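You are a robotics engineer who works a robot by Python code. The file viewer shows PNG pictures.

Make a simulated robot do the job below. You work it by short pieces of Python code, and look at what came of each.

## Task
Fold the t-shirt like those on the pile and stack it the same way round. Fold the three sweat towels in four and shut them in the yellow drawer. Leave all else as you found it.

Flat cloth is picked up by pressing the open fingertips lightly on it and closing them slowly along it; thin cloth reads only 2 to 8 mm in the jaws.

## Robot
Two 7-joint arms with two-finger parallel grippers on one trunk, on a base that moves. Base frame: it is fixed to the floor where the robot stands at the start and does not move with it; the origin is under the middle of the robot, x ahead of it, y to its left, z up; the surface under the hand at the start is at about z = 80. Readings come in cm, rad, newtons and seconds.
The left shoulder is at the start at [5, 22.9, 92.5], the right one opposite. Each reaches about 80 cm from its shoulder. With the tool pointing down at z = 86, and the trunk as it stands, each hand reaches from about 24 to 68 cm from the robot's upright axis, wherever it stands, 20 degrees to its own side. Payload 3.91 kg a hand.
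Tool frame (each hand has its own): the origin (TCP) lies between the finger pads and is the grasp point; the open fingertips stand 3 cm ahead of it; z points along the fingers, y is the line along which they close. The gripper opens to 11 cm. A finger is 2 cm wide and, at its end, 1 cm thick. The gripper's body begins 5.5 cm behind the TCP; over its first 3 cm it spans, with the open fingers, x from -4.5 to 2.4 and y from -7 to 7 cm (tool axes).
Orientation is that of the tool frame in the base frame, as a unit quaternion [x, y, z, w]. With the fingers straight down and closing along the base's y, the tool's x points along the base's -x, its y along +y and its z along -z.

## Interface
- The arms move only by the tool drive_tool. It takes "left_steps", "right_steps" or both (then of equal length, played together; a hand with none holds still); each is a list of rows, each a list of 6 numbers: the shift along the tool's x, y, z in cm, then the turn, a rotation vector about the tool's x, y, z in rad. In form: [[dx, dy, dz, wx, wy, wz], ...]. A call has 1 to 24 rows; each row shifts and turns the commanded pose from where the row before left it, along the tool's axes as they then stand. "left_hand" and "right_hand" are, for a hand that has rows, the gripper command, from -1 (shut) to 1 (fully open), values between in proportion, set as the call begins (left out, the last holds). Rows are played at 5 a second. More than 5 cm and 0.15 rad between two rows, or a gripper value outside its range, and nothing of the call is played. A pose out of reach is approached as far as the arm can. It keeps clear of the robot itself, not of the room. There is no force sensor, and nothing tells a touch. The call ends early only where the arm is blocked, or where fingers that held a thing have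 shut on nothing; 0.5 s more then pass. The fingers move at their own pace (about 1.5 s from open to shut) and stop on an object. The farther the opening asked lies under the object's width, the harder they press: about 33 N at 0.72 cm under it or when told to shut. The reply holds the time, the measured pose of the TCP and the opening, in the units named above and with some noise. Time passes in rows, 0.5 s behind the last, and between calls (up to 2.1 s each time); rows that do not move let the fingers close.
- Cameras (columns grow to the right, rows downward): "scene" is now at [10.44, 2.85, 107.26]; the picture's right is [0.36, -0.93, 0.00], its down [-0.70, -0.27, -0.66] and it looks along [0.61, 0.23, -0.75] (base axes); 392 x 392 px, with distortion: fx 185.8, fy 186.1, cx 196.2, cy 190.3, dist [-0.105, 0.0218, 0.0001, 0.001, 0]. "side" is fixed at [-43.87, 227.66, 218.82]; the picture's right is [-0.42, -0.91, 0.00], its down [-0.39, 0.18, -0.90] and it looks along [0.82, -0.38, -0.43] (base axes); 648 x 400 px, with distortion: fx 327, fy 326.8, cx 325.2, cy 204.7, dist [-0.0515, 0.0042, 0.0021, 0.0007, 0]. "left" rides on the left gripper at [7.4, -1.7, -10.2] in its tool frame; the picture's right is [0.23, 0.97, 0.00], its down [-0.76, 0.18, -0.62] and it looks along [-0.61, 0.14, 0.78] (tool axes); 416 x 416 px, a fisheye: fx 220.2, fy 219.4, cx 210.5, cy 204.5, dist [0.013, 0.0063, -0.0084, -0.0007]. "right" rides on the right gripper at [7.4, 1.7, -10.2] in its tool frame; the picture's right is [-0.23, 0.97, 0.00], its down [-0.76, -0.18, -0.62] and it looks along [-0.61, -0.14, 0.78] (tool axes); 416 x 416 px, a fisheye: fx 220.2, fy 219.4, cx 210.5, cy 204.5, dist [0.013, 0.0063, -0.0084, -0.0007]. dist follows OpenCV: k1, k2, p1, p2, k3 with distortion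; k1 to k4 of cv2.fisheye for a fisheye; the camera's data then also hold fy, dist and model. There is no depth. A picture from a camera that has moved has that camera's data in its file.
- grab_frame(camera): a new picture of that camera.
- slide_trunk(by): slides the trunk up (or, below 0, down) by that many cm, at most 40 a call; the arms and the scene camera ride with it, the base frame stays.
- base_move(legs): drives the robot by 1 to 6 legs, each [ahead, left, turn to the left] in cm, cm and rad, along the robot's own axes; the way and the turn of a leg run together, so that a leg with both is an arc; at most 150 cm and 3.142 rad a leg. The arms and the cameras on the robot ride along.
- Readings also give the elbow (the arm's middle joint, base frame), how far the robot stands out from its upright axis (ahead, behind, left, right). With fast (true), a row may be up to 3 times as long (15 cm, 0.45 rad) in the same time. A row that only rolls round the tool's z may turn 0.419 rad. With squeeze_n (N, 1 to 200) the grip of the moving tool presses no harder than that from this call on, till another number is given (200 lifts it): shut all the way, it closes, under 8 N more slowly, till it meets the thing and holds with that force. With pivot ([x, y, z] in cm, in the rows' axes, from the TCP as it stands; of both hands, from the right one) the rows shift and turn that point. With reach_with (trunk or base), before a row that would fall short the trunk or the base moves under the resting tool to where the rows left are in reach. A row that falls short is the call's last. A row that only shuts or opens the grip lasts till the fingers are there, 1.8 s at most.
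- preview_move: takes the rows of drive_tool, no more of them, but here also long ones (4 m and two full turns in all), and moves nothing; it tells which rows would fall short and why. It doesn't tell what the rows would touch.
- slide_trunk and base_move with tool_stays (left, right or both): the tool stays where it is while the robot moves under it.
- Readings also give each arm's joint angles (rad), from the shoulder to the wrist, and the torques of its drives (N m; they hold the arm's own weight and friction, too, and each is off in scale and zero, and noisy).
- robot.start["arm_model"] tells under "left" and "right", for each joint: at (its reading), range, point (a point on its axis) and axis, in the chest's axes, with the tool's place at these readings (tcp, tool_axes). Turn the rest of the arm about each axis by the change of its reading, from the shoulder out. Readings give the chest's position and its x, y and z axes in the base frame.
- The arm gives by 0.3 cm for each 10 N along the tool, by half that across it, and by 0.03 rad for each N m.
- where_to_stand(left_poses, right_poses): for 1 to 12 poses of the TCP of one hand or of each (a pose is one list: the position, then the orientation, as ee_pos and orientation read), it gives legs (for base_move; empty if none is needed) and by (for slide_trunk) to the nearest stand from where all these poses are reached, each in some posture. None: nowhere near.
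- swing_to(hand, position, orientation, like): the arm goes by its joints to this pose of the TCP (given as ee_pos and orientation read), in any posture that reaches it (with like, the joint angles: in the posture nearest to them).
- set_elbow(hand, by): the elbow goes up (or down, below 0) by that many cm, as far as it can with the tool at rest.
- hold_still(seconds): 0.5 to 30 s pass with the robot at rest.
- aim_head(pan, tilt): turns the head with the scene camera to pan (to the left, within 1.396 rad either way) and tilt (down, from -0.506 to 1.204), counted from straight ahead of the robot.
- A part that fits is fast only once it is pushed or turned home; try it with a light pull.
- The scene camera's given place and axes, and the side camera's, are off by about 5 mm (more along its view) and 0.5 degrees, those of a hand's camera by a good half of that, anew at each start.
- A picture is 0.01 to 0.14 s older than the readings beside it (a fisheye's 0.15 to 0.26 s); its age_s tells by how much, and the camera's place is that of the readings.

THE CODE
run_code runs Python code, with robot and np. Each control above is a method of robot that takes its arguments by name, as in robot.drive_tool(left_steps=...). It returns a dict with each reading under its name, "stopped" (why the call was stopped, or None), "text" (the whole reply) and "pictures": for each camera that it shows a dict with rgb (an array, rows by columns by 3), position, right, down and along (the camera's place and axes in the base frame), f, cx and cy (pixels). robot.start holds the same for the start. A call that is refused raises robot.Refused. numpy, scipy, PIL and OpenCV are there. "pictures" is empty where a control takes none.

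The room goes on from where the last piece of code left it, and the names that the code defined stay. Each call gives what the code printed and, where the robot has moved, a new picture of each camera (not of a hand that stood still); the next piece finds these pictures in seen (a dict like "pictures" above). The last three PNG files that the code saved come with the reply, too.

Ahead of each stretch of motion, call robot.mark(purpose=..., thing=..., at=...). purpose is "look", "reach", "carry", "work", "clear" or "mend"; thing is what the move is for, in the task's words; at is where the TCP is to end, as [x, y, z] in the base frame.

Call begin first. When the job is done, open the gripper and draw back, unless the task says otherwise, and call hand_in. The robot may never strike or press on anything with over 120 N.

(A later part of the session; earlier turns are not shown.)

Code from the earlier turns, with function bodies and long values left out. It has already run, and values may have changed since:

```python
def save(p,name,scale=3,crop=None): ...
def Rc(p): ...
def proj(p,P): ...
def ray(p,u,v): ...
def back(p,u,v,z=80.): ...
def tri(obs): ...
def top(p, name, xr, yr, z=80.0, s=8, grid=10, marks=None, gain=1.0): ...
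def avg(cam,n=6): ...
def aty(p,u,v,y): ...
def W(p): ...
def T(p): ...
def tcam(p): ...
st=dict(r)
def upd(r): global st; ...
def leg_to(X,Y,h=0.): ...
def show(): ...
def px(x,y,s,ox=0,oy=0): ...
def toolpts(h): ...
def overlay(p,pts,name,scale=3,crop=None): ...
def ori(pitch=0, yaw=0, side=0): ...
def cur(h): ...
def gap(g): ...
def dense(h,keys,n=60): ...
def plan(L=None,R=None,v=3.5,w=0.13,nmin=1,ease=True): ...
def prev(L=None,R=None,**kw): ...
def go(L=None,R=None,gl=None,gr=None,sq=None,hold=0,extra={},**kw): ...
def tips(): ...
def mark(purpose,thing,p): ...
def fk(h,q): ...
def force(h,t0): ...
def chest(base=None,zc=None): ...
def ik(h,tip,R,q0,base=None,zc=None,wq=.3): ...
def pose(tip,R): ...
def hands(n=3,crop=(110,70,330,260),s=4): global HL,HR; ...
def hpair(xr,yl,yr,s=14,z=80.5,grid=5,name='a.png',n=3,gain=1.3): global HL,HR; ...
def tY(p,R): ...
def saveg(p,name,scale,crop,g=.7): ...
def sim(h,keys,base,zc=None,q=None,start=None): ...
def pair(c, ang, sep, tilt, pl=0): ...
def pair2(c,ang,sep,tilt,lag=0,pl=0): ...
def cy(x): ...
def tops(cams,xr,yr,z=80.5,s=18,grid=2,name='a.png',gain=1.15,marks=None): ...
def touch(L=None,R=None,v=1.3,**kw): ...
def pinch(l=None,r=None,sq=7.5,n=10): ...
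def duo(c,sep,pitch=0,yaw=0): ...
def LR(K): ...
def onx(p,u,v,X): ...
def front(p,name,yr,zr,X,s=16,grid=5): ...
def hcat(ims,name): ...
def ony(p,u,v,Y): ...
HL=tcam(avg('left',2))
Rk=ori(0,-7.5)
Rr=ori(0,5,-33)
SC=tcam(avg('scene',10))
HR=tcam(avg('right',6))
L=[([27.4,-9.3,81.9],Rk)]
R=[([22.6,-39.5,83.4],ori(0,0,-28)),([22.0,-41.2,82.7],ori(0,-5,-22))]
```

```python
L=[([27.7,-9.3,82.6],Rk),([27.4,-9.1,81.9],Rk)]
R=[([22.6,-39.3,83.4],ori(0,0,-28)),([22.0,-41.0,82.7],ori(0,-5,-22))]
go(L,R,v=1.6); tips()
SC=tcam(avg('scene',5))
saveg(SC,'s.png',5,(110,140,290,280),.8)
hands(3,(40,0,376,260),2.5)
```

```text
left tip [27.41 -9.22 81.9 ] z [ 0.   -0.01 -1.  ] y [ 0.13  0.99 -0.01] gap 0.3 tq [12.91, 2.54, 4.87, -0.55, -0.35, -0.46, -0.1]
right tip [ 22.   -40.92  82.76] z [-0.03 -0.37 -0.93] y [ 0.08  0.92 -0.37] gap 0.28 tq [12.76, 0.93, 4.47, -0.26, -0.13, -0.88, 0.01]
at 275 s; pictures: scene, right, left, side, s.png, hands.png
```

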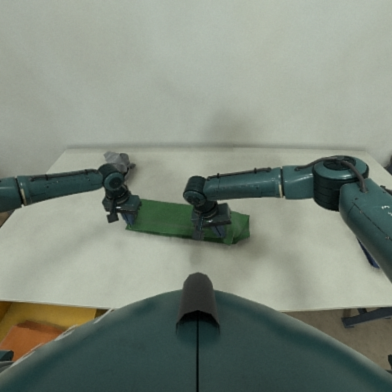

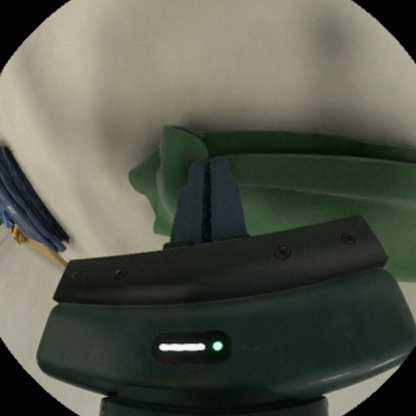

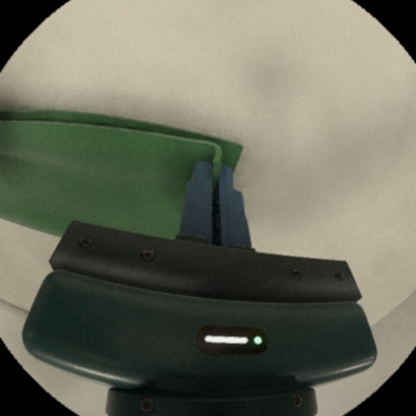

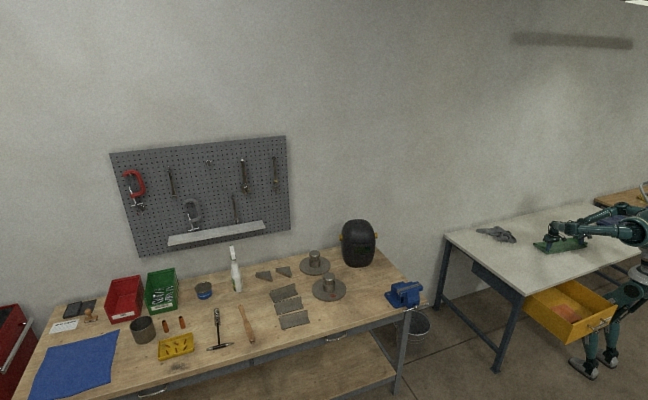

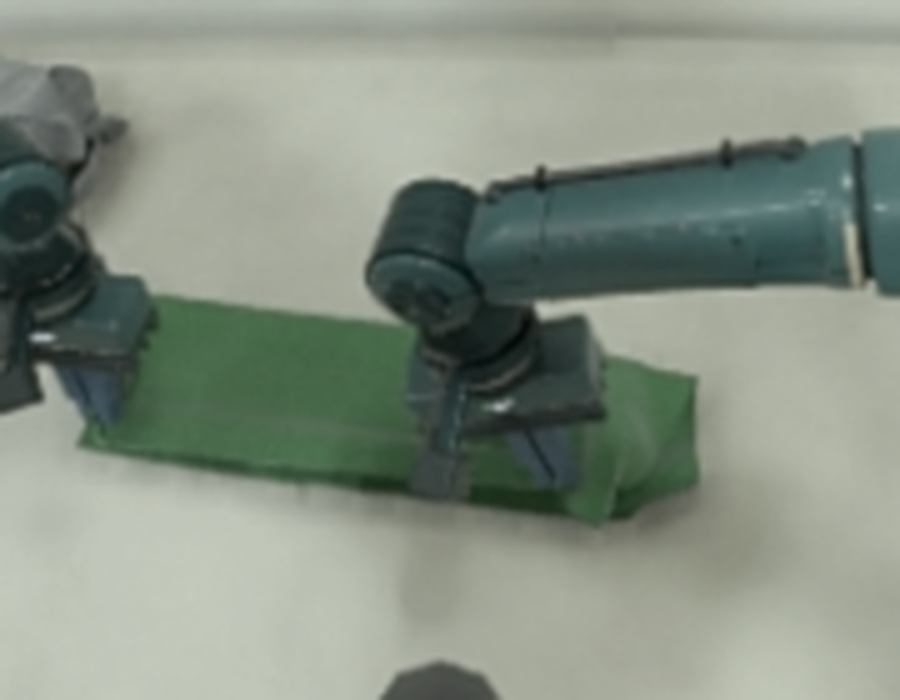

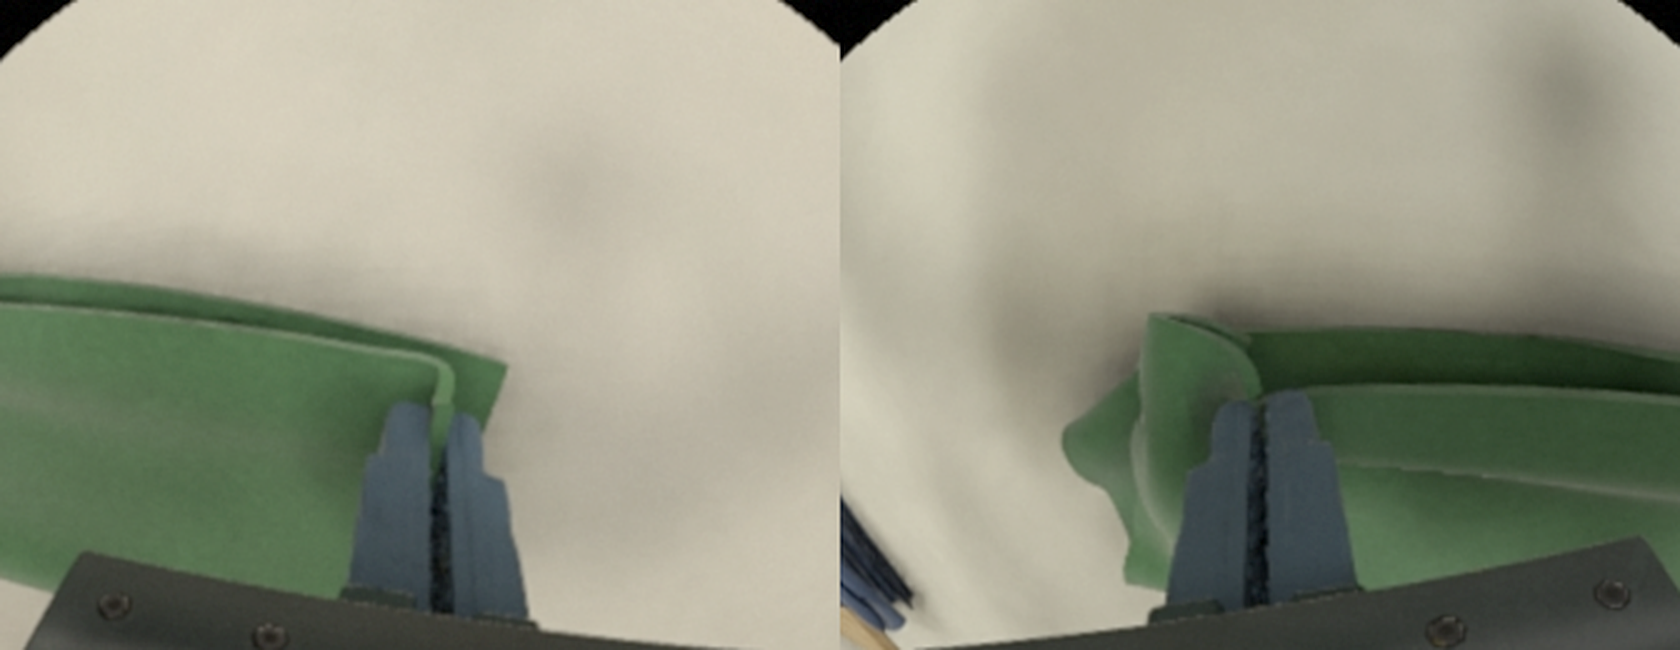

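```python
mark('clear','green sweat towel',[23,-46,93])
go(None,[([22.0,-41.3,83.0],None)],gr=3.5,nmin=3,ease=False)
go(None,[([22.3,-42.5,86],ori(0,-6,-12)),([24,-46,90],ori(0,-7.5,0))],v=2.5); tips()
SC=tcam(avg('scene',8)); HR=tcam(avg('right',5))
tops([SC,HR],(12,45),(-60,-25),z=81,s=22,grid=2,gain=1.4)
saveg(HR,'r.png',5,(100,40,320,220),.65)
```

```text
left tip [27.43 -9.1  81.9 ] z [ 0. -0. -1.] y [ 0.13  0.99 -0.  ] gap 0.3 tq [13.14, 1.13, 5.26, 0.74, 0.03, -0.03, -0.08]
right tip [ 23.92 -45.94  89.97] z [ 0.01 -0.   -1.  ] y [ 0.13  0.99 -0.  ] gap 3.47 tq [12.57, 0.6, 6.05, 0.52, -0.07, 0.07, 0.04]
at 278 s; pictures: scene, right, side, a.png, r.png
```

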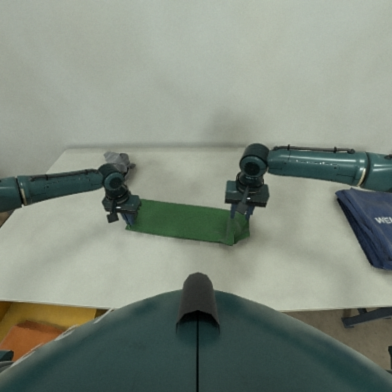

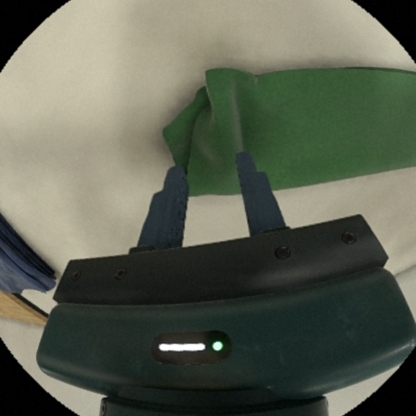

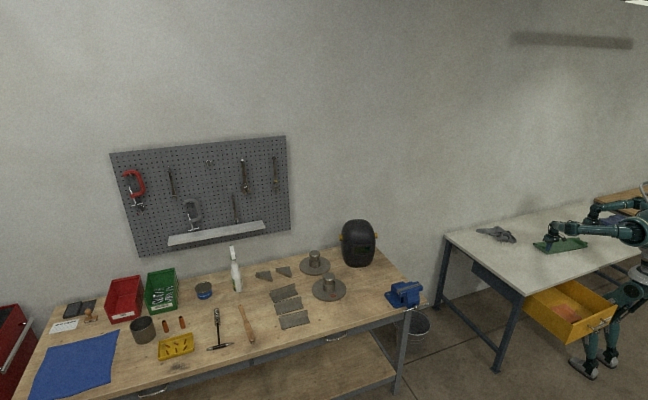

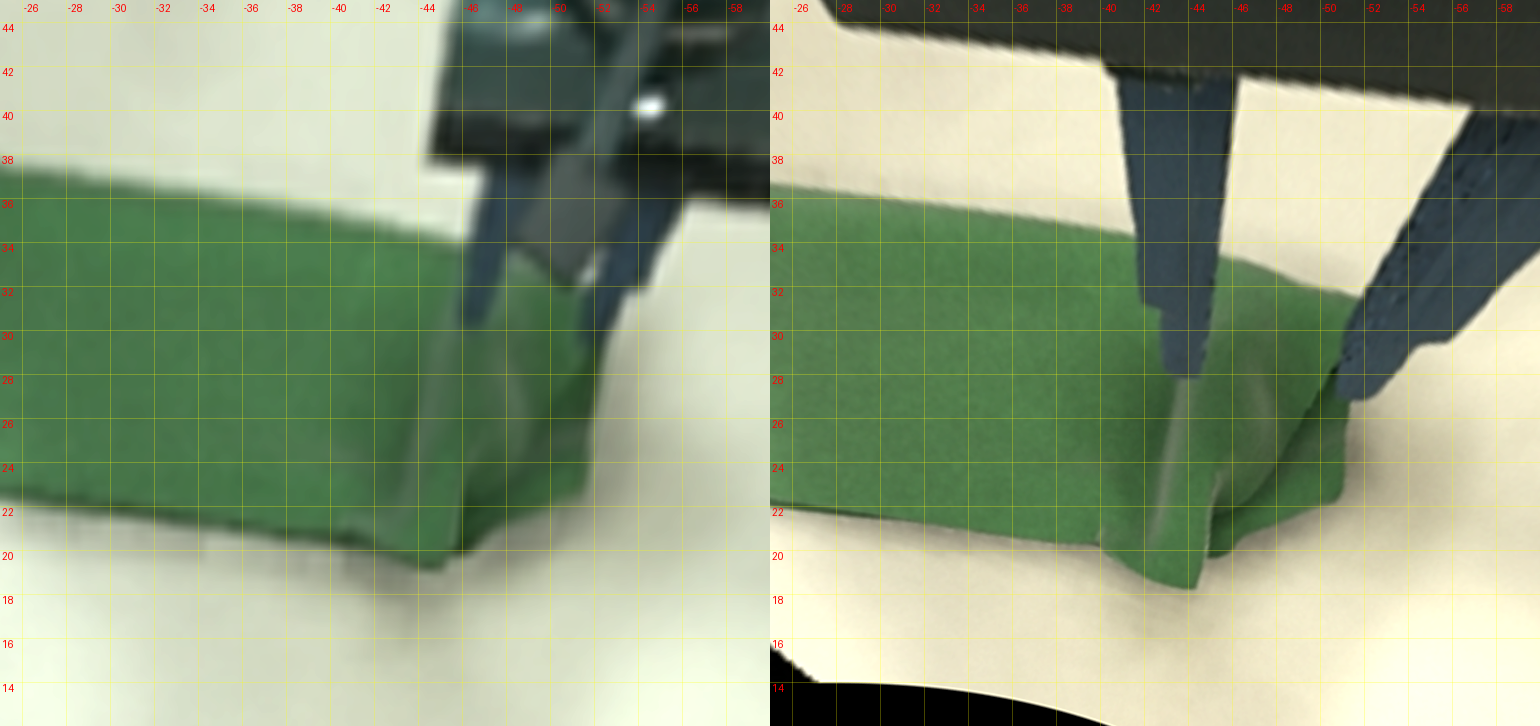

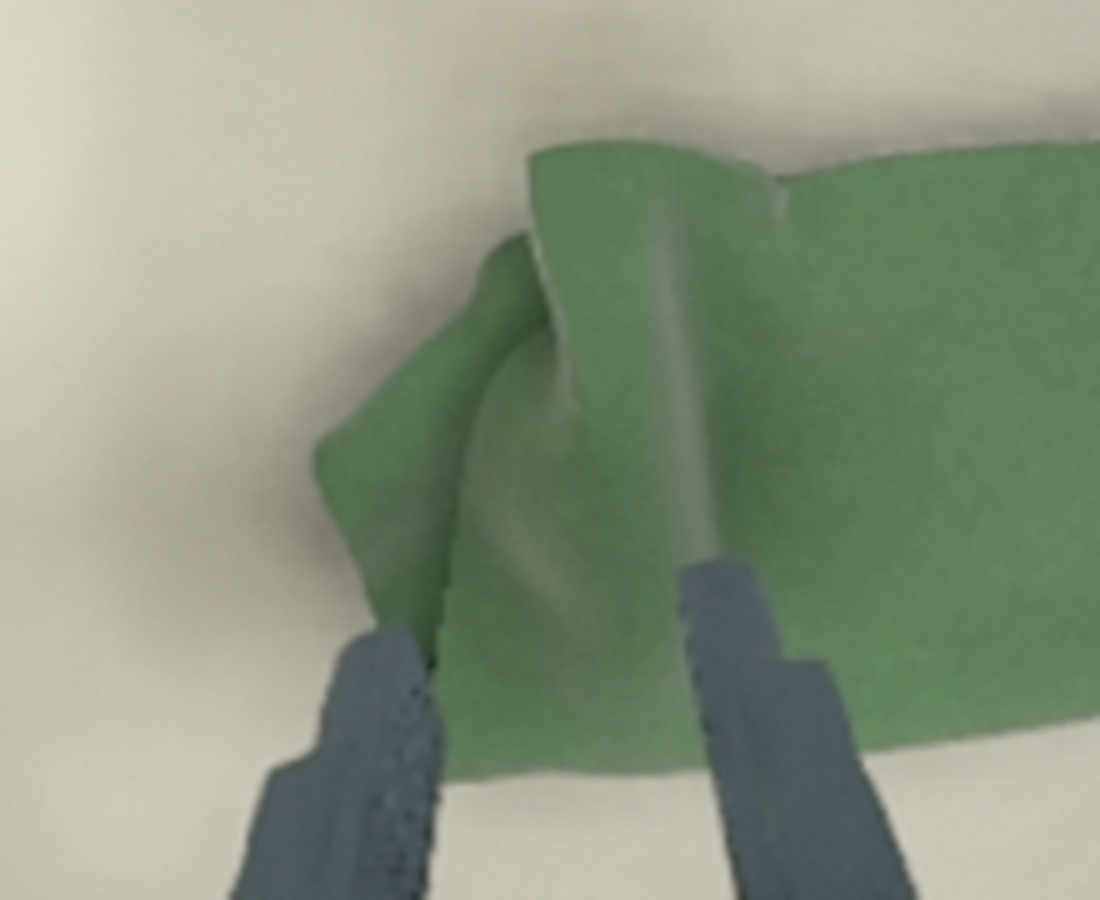

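```python
SC=tcam(avg('scene',14)); HL=tcam(avg('left',8)); HR=tcam(avg('right',10))
u=proj(SC,np.array([22,-46,81.5])); saveg(SC,'s.png',20,(int(u[0]-24),int(u[1]-24),int(u[0]+24),int(u[1]+16)),.6)
print(proj(HL,np.array([22,-46,81.5])))
saveg(HR,'r.png',11,(155,55,265,165),.6)
saveg(HL,'l.png',3,(0,0,416,416),.7)
```

```text
[-66.64642976 130.58315026]
at 278 s; pictures: s.png, r.png, l.png
```

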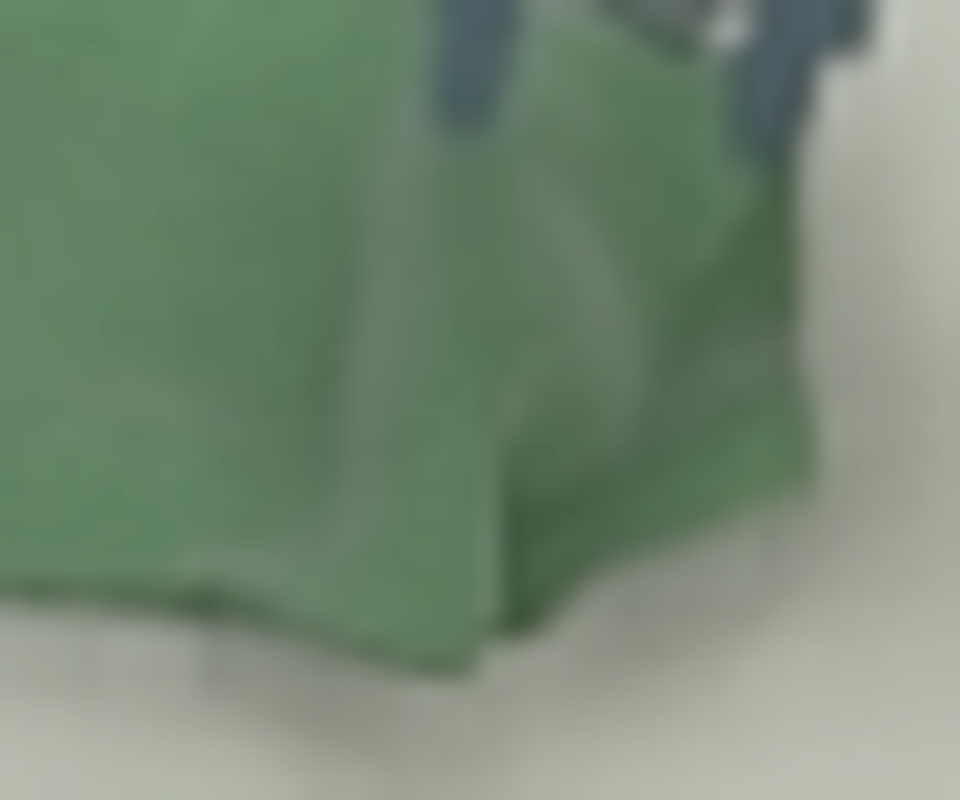

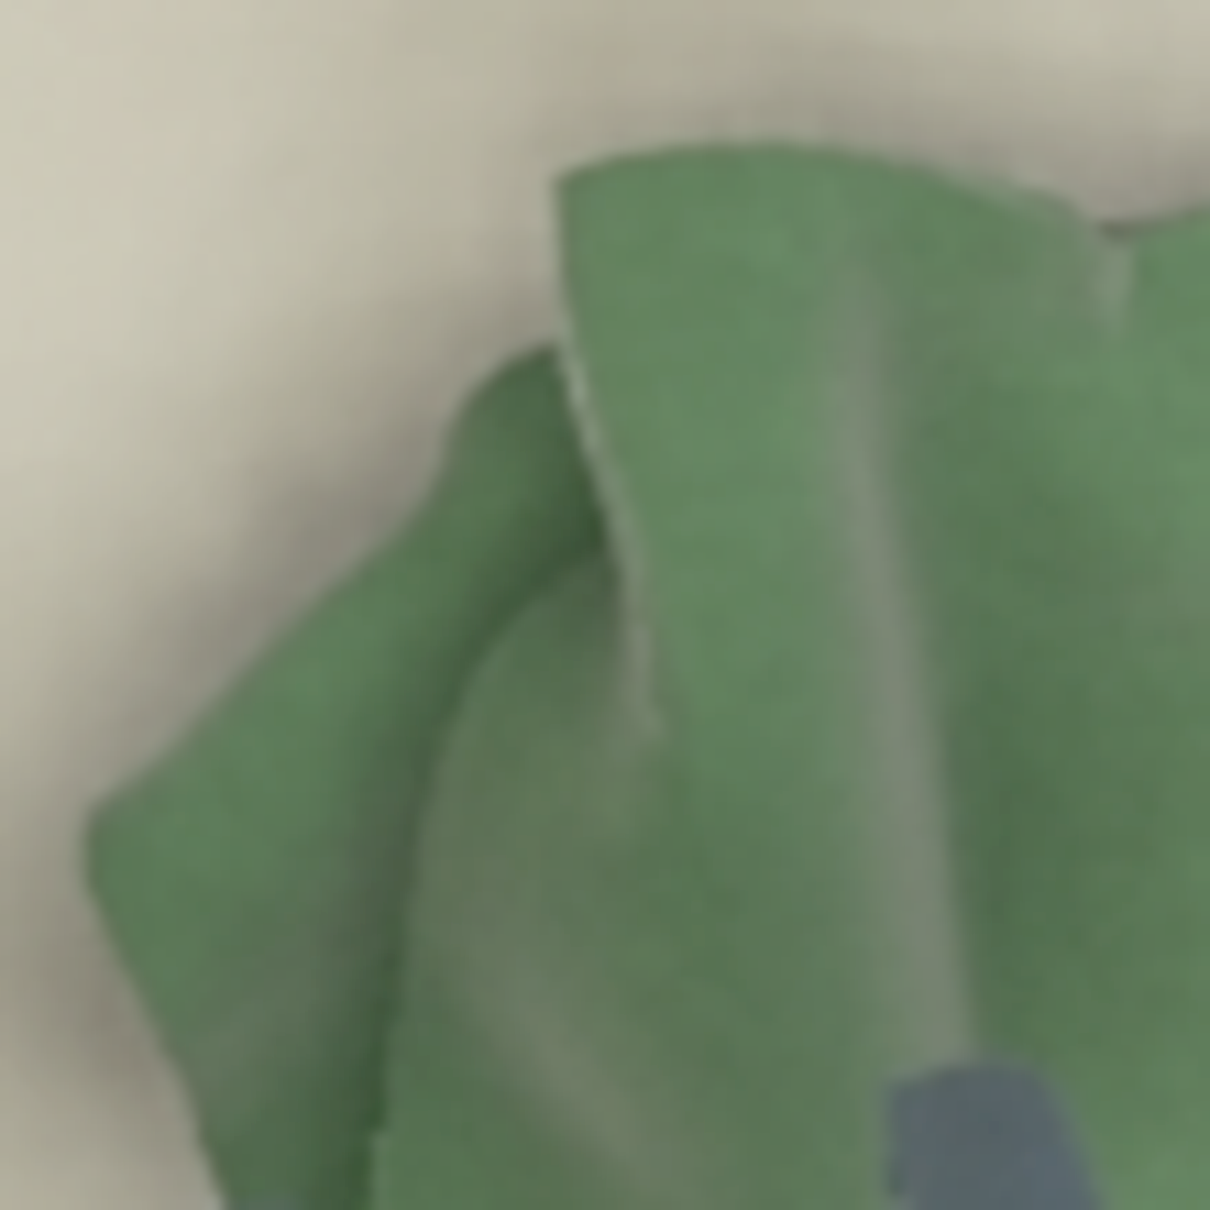

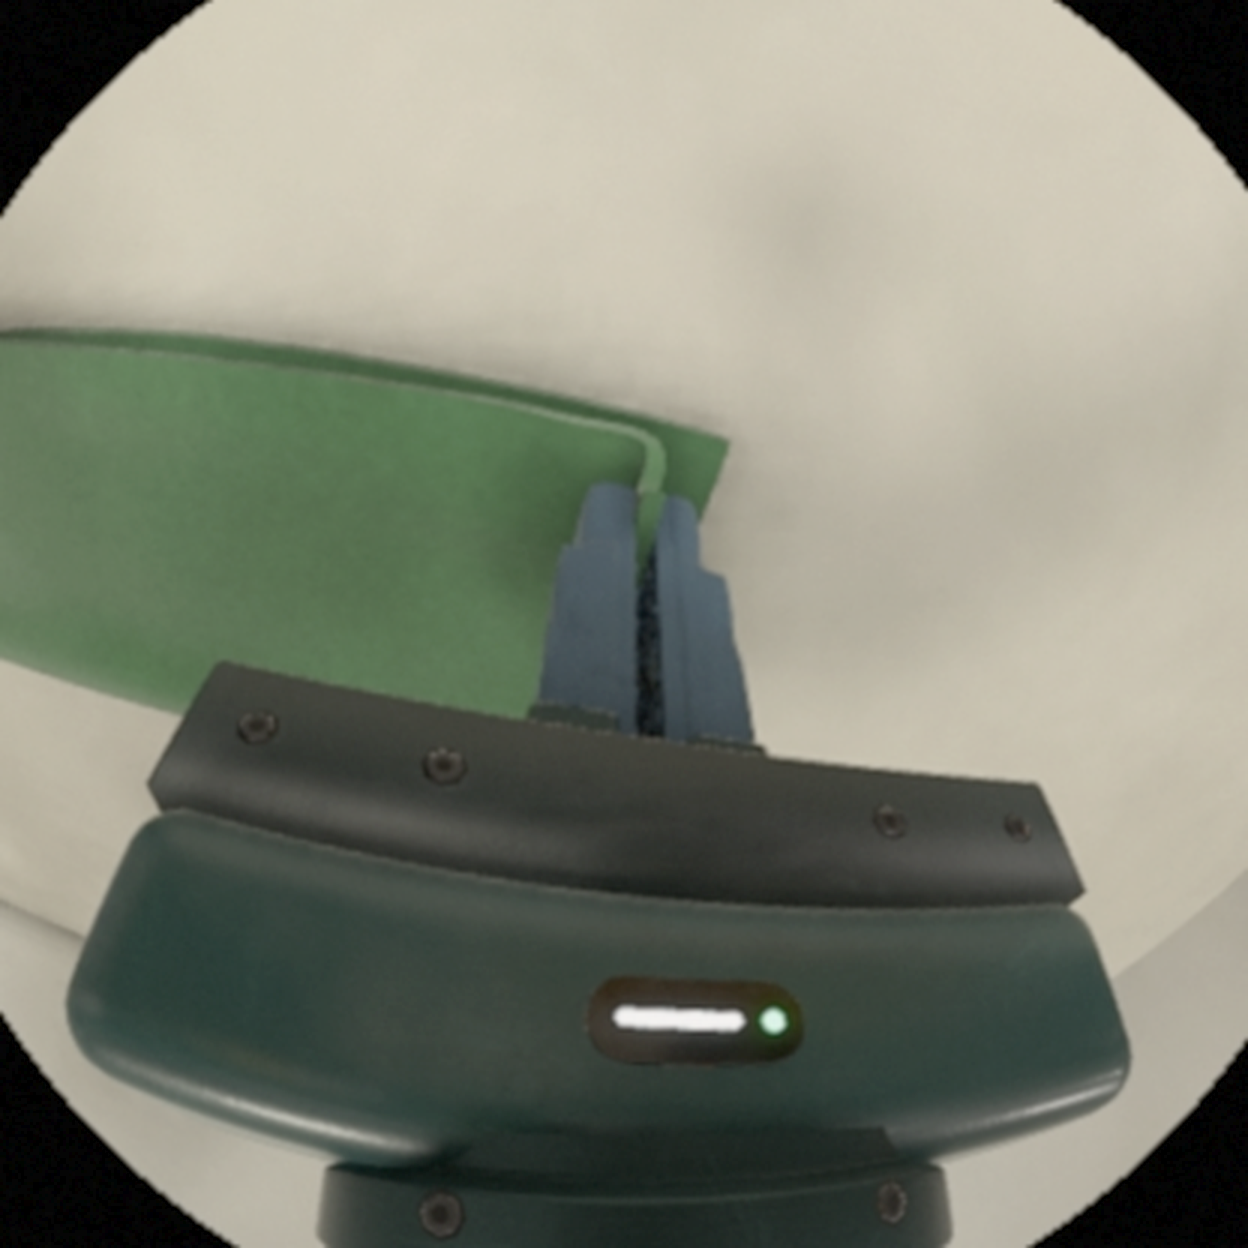

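```python
mark('clear','green sweat towel',[27.5,-8,85])
go([([27.5,-8.0,82.1],None)],None,gl=4,nmin=4,ease=False)
mark('reach','green sweat towel',[29.5,-27,94])
L=[([27.8,-8.5,87],Rk),([29,-18,91],Rk),([29.5,-27,91],Rk)]
R=[([23,-49,92],Rk),([21,-55,96],ori(0,-4)),([19,-61,99],ori(0,0))]
go(L,R,gl=7); tips()
SC=tcam(avg('scene',8)); HL=tcam(avg('left',5))
tops([SC,HL],(12,48),(-56,-2),z=80.8,s=15,grid=2,gain=1.3)
```

```text
left tip [ 29.41 -27.06  90.95] z [ 0.  0. -1.] y [0.13 0.99 0.  ] gap 6.99 tq [14.93, 0.8, 5.7, 0.43, -0.03, 0.08, 0.04]
right tip [ 18.94 -60.96  99.14] z [-0. -0. -1.] y [ 0.  1. -0.] gap 3.47 tq [9.5, -0.86, 5.55, -0.22, 0.07, -0.11, -0.04]
at 281 s; pictures: scene, right, left, side, a.png
```

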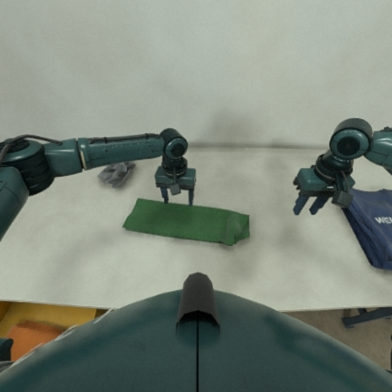

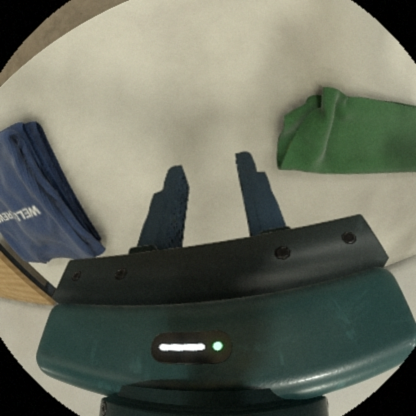

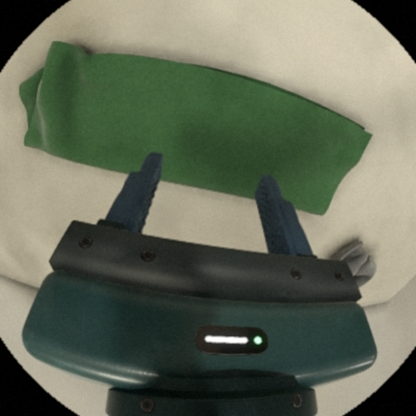

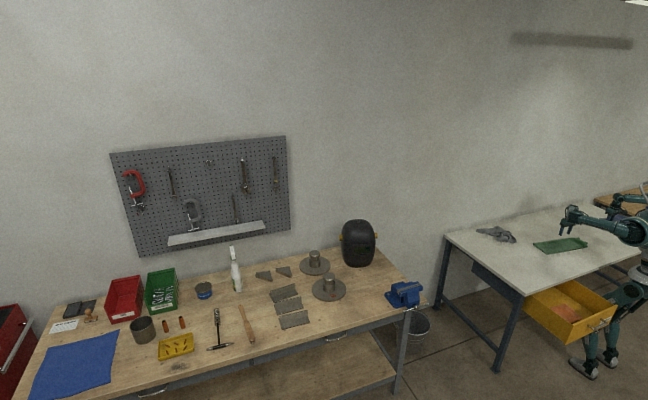

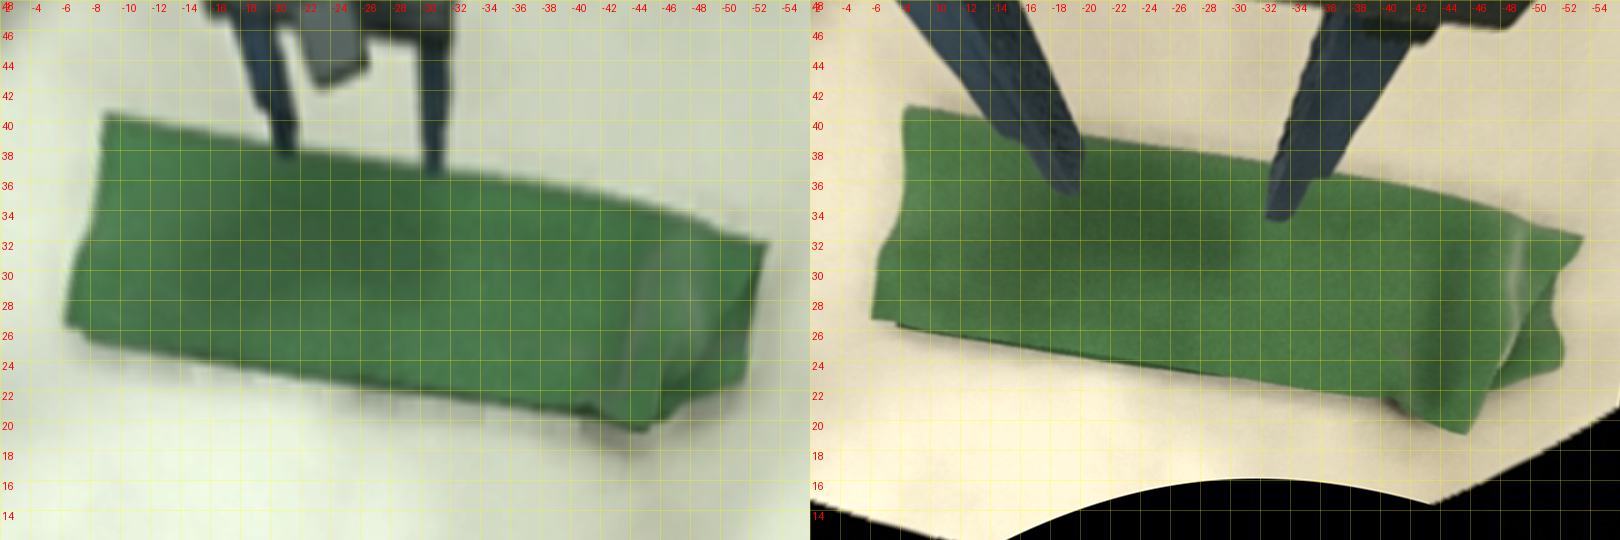

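```python
HR=tcam(avg('right',10)); saveg(HR,'r.png',10,(265,75,375,185),.6)
saveg(HL,'l.png',9,(10,30,130,160),.6)
```

```text
at 281 s; pictures: r.png, l.png
```

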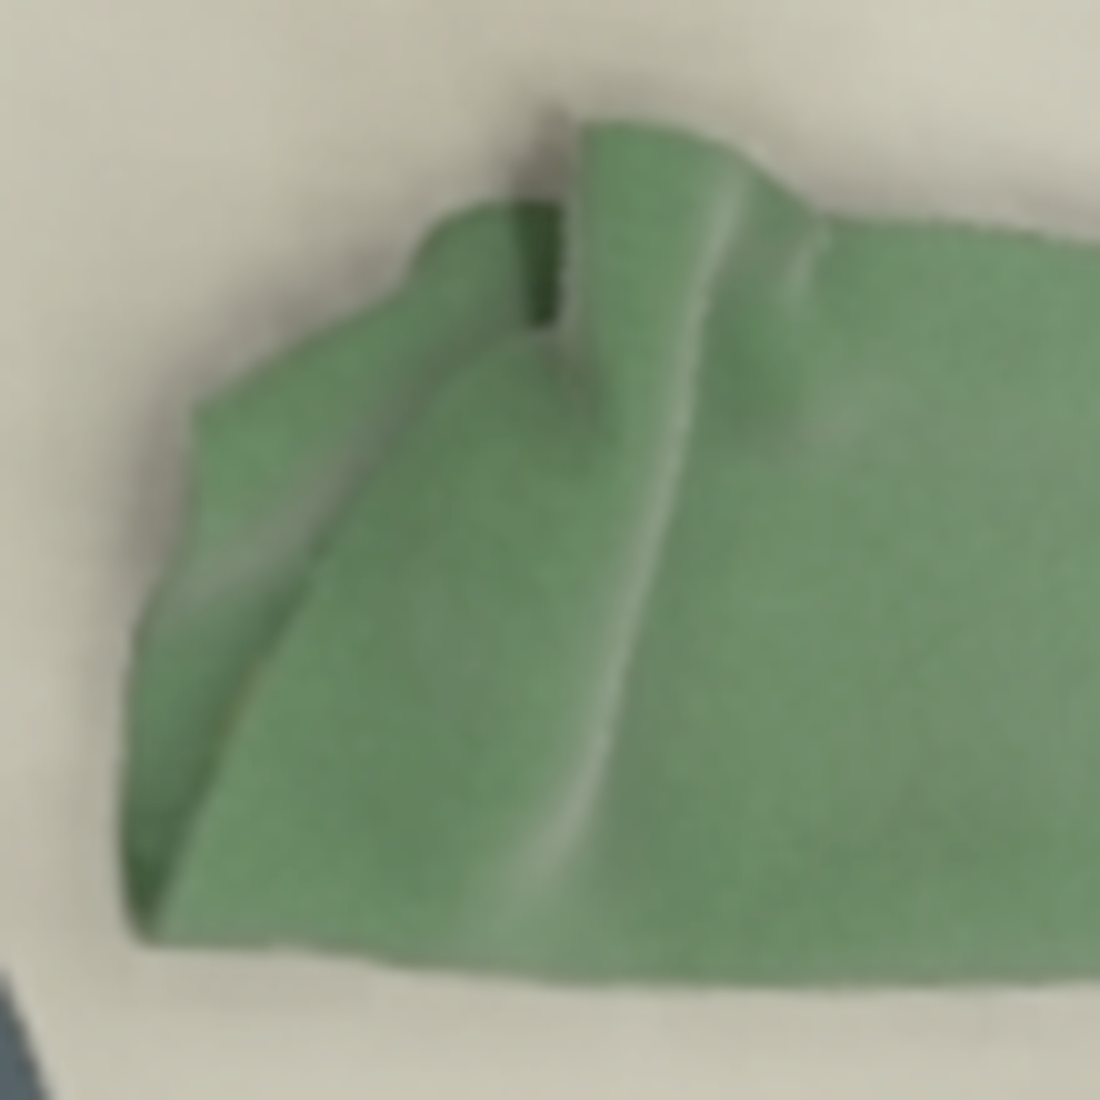

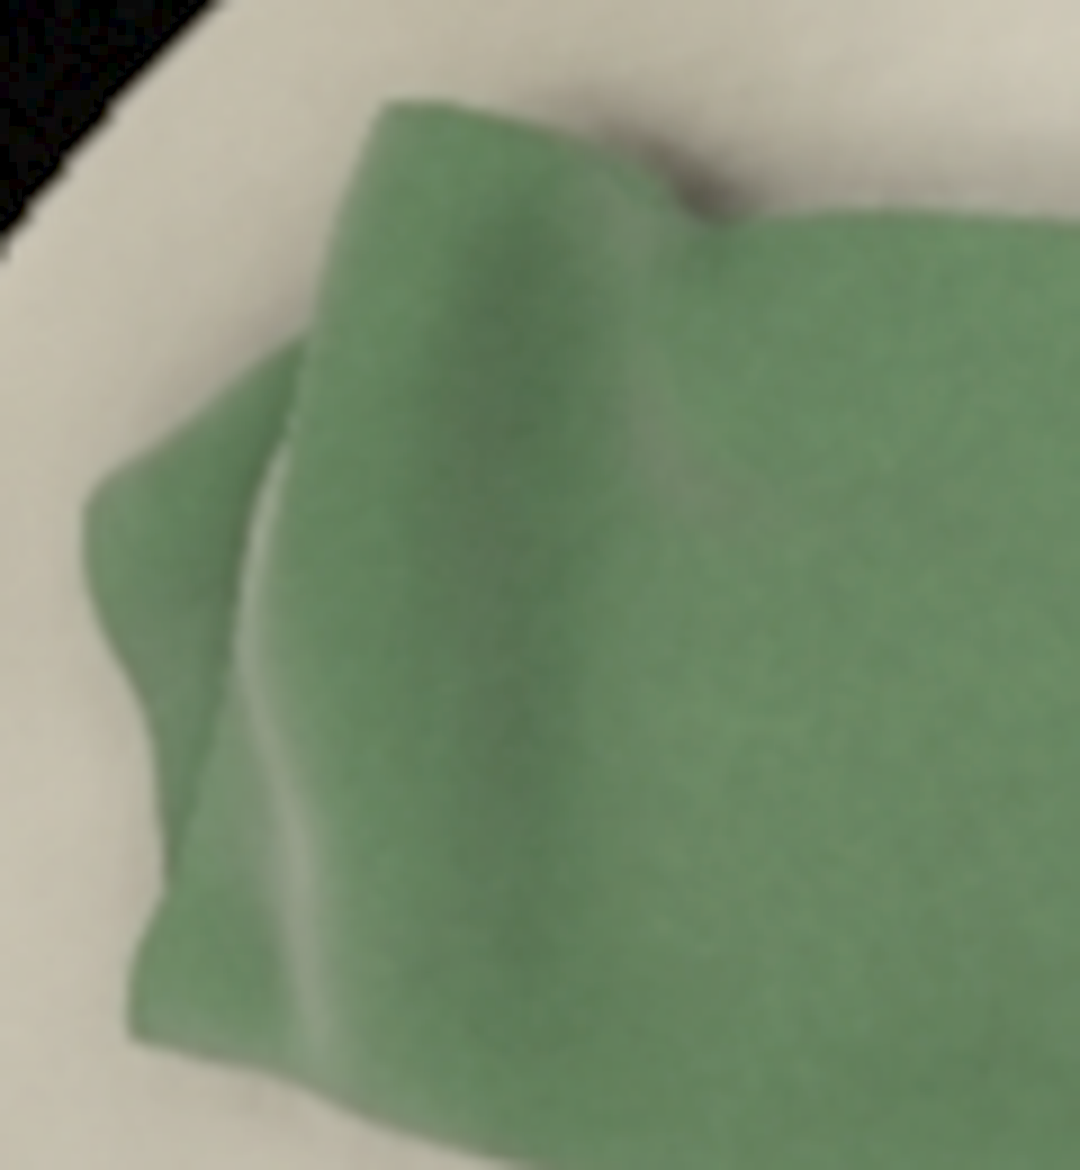

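```python
Rk=ori(0,-8.5)
mark('reach','green sweat towel',[29.5,-29.6,83.35])
go([([29.5,-29.6,83],Rk)],None,v=3)
touch([([29.5,-29.6,80.35],Rk)],None)
pinch(0,None,n=12)
hands(3,(110,70,330,260),3)
```

```text
left tip [ 29.59 -29.59  80.62] over 0.27 F [-1.6  2.3  7.1]
gaps 1.33 3.47
at 290 s; pictures: scene, left, side, hands.png
```

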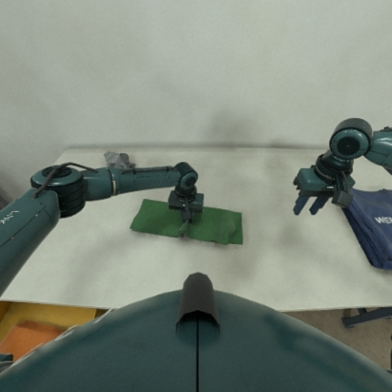

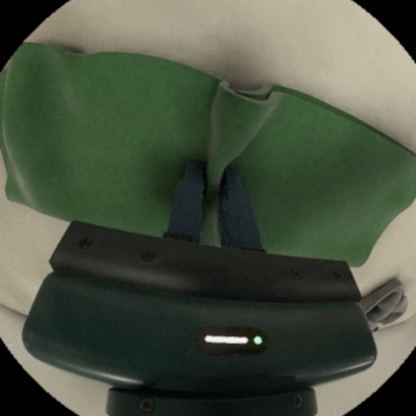

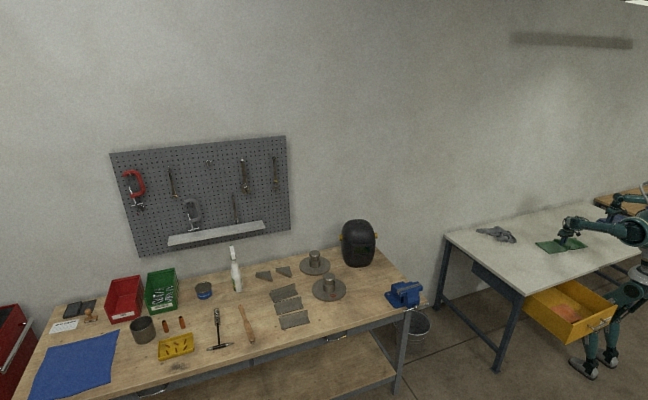

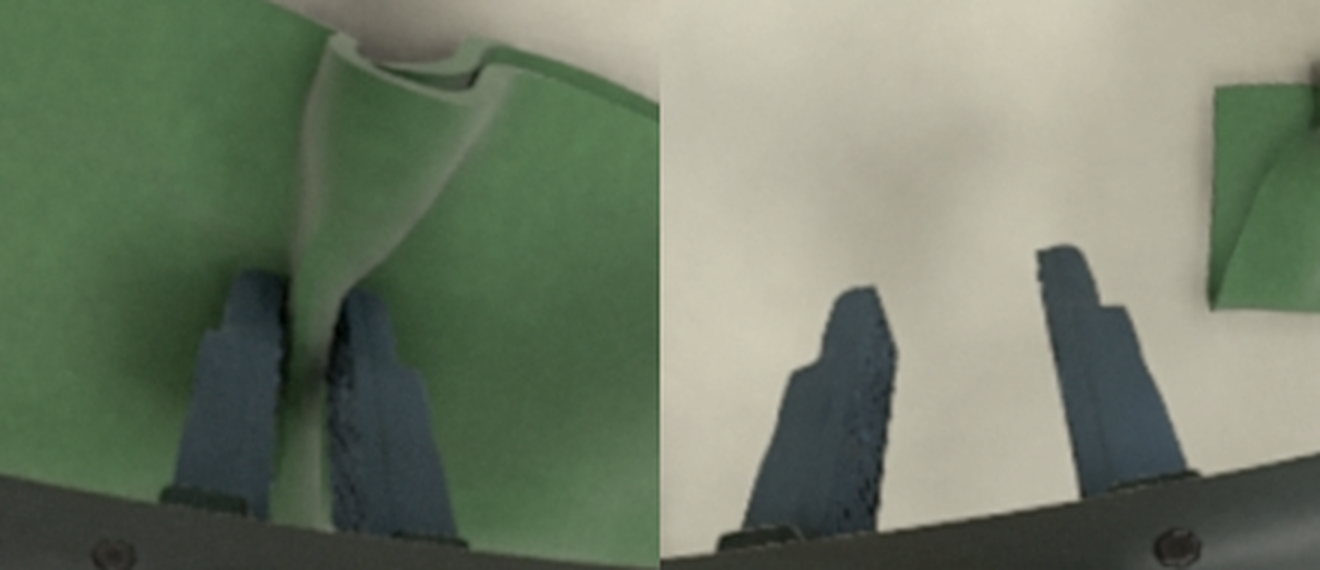

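```python
upd(robot.drive_tool(left_steps=[[0]*6]*3,left_hand=-1,squeeze_n=25)); print(st['left_finger_gap'])
mark('work','green sweat towel',[27,-28,107.5])
go([([29.4,-29.5,90],Rk),([28.5,-29,98],ori(0,-4)),([27,-28,104.5],ori(0,0))],None,v=3); tips()
SC=tcam(avg('scene',8)); HR=tcam(avg('right',6))
u=proj(SC,np.array([27,-28,93])); saveg(SC,'s.png',9,(int(u[0]-45),int(u[1]-50),int(u[0]+45),int(u[1]+50)),.6)
u=proj(HR,np.array([27,-28,90])); print(u)
saveg(HR,'r.png',4,(216,40,416,300),.6)
```

```text
0.92
left tip [ 26.99 -28.02 104.35] z [-0. -0. -1.] y [ 0.  1. -0.] gap 0.87 tq [14.22, 1.01, 5.87, -0.5, -0.02, 0.09, 0.16]
right tip [ 18.96 -60.93  99.09] z [-0.01 -0.   -1.  ] y [ 0.  1. -0.] gap 3.47 tq [9.95, 0.05, 5.81, -0.48, -0.03, -0.04, -0.03]
[428.12299415 154.34834274]
at 295 s; pictures: scene, left, side, s.png, r.png
```

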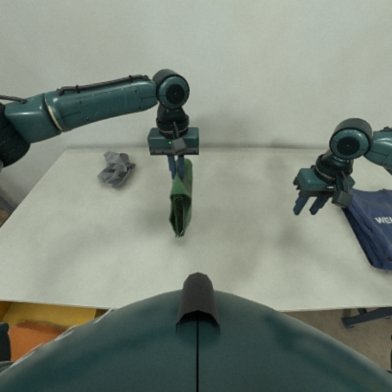

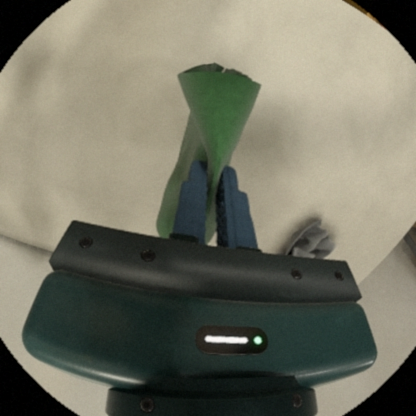

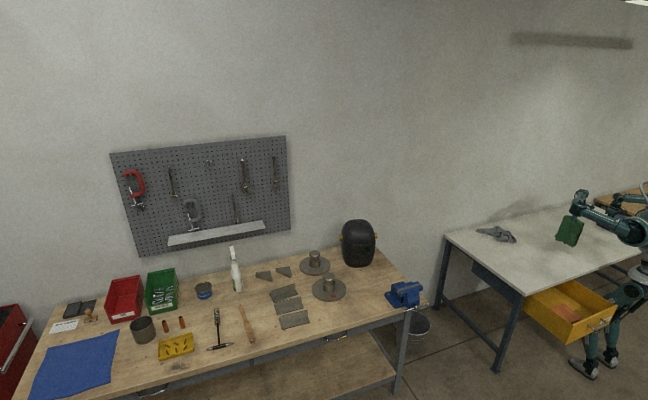

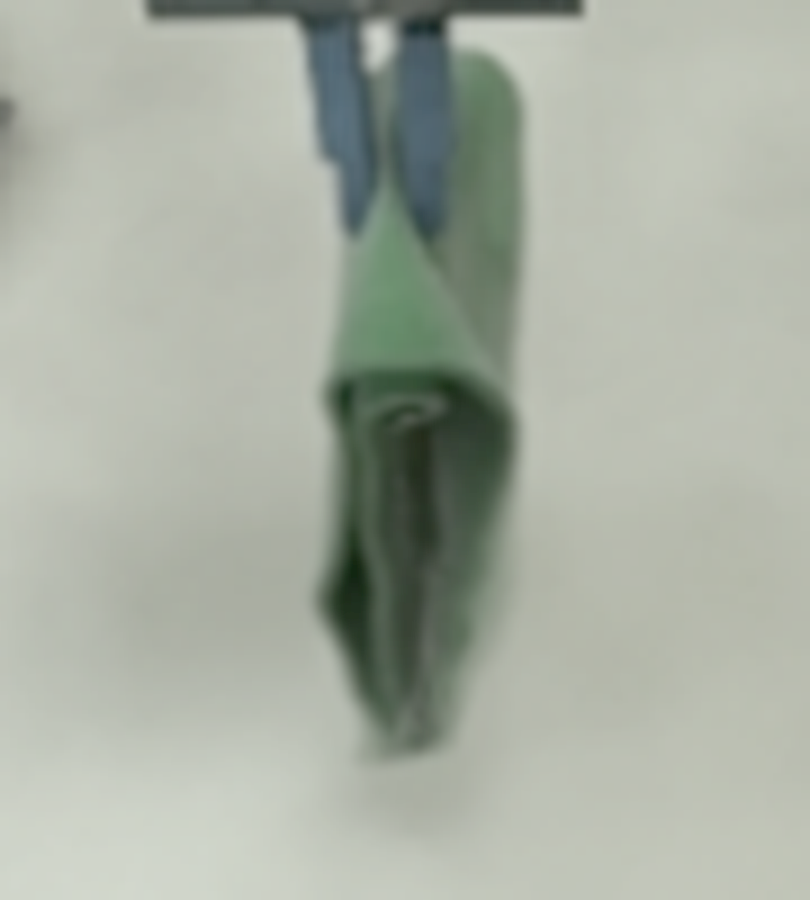

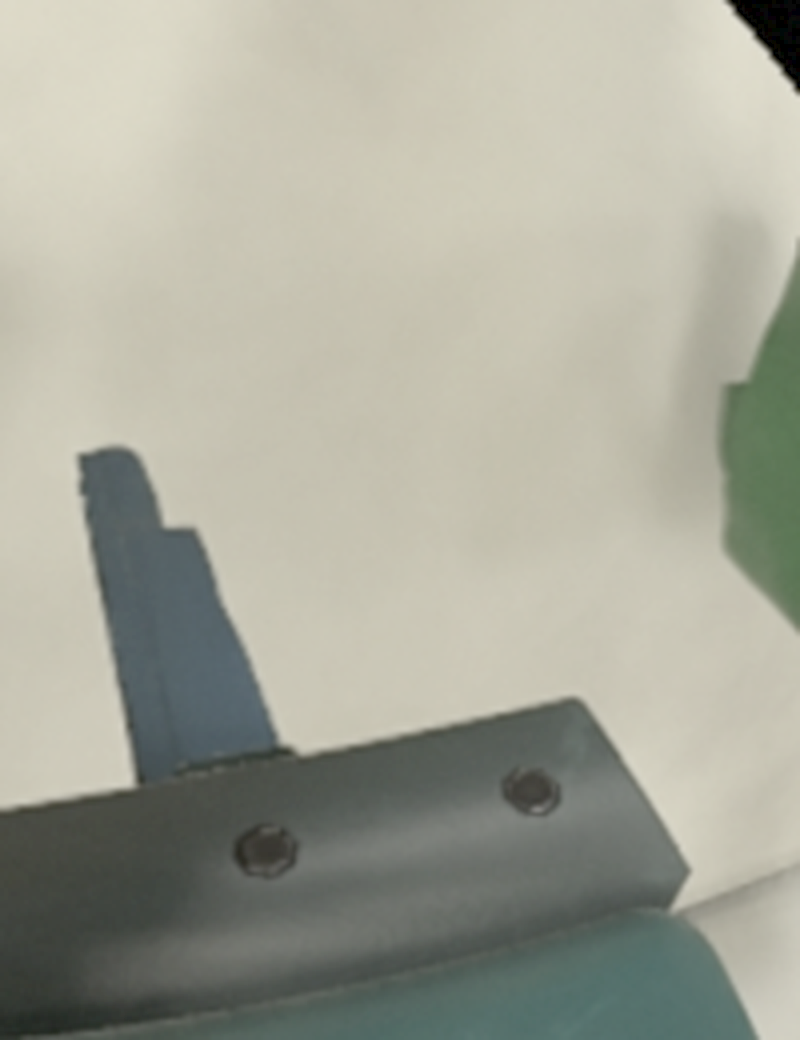

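```python
mark('carry','green sweat towel',[12,2,109])
go([([20,-14,106],ori(0,0,5)),([12,2,106],ori(0,0,12))],None,v=3.5); tips()
SC=tcam(avg('scene',10)); SD=tcam(avg('side',8))
u=proj(SC,np.array([12,2,95])); print(u); saveg(SC,'s.png',8,(max(0,int(u[0]-60)),int(u[1]-60),int(u[0]+60),int(u[1]+60)),.6)
u=proj(SD,np.array([12,2,95])); saveg(SD,'d.png',14,(int(u[0]-30),int(u[1]-30),int(u[0]+30),int(u[1]+30)),.6)
```

```text
left tip [ 11.96   1.91 106.09] z [-0.    0.21 -0.98] y [-0.    0.98  0.21] gap 0.87 tq [6.88, -2.0, 4.77, -0.96, -0.14, -0.34, 0.06]
right tip [ 18.96 -60.93  99.09] z [-0.01 -0.   -1.  ] y [ 0.  1. -0.] gap 3.47 tq [9.48, -1.04, 5.97, -0.37, 0.0, -0.05, -0.04]
[ 62.10645216 241.82206775]
at 300 s; pictures: scene, left, side, s.png, d.png
```

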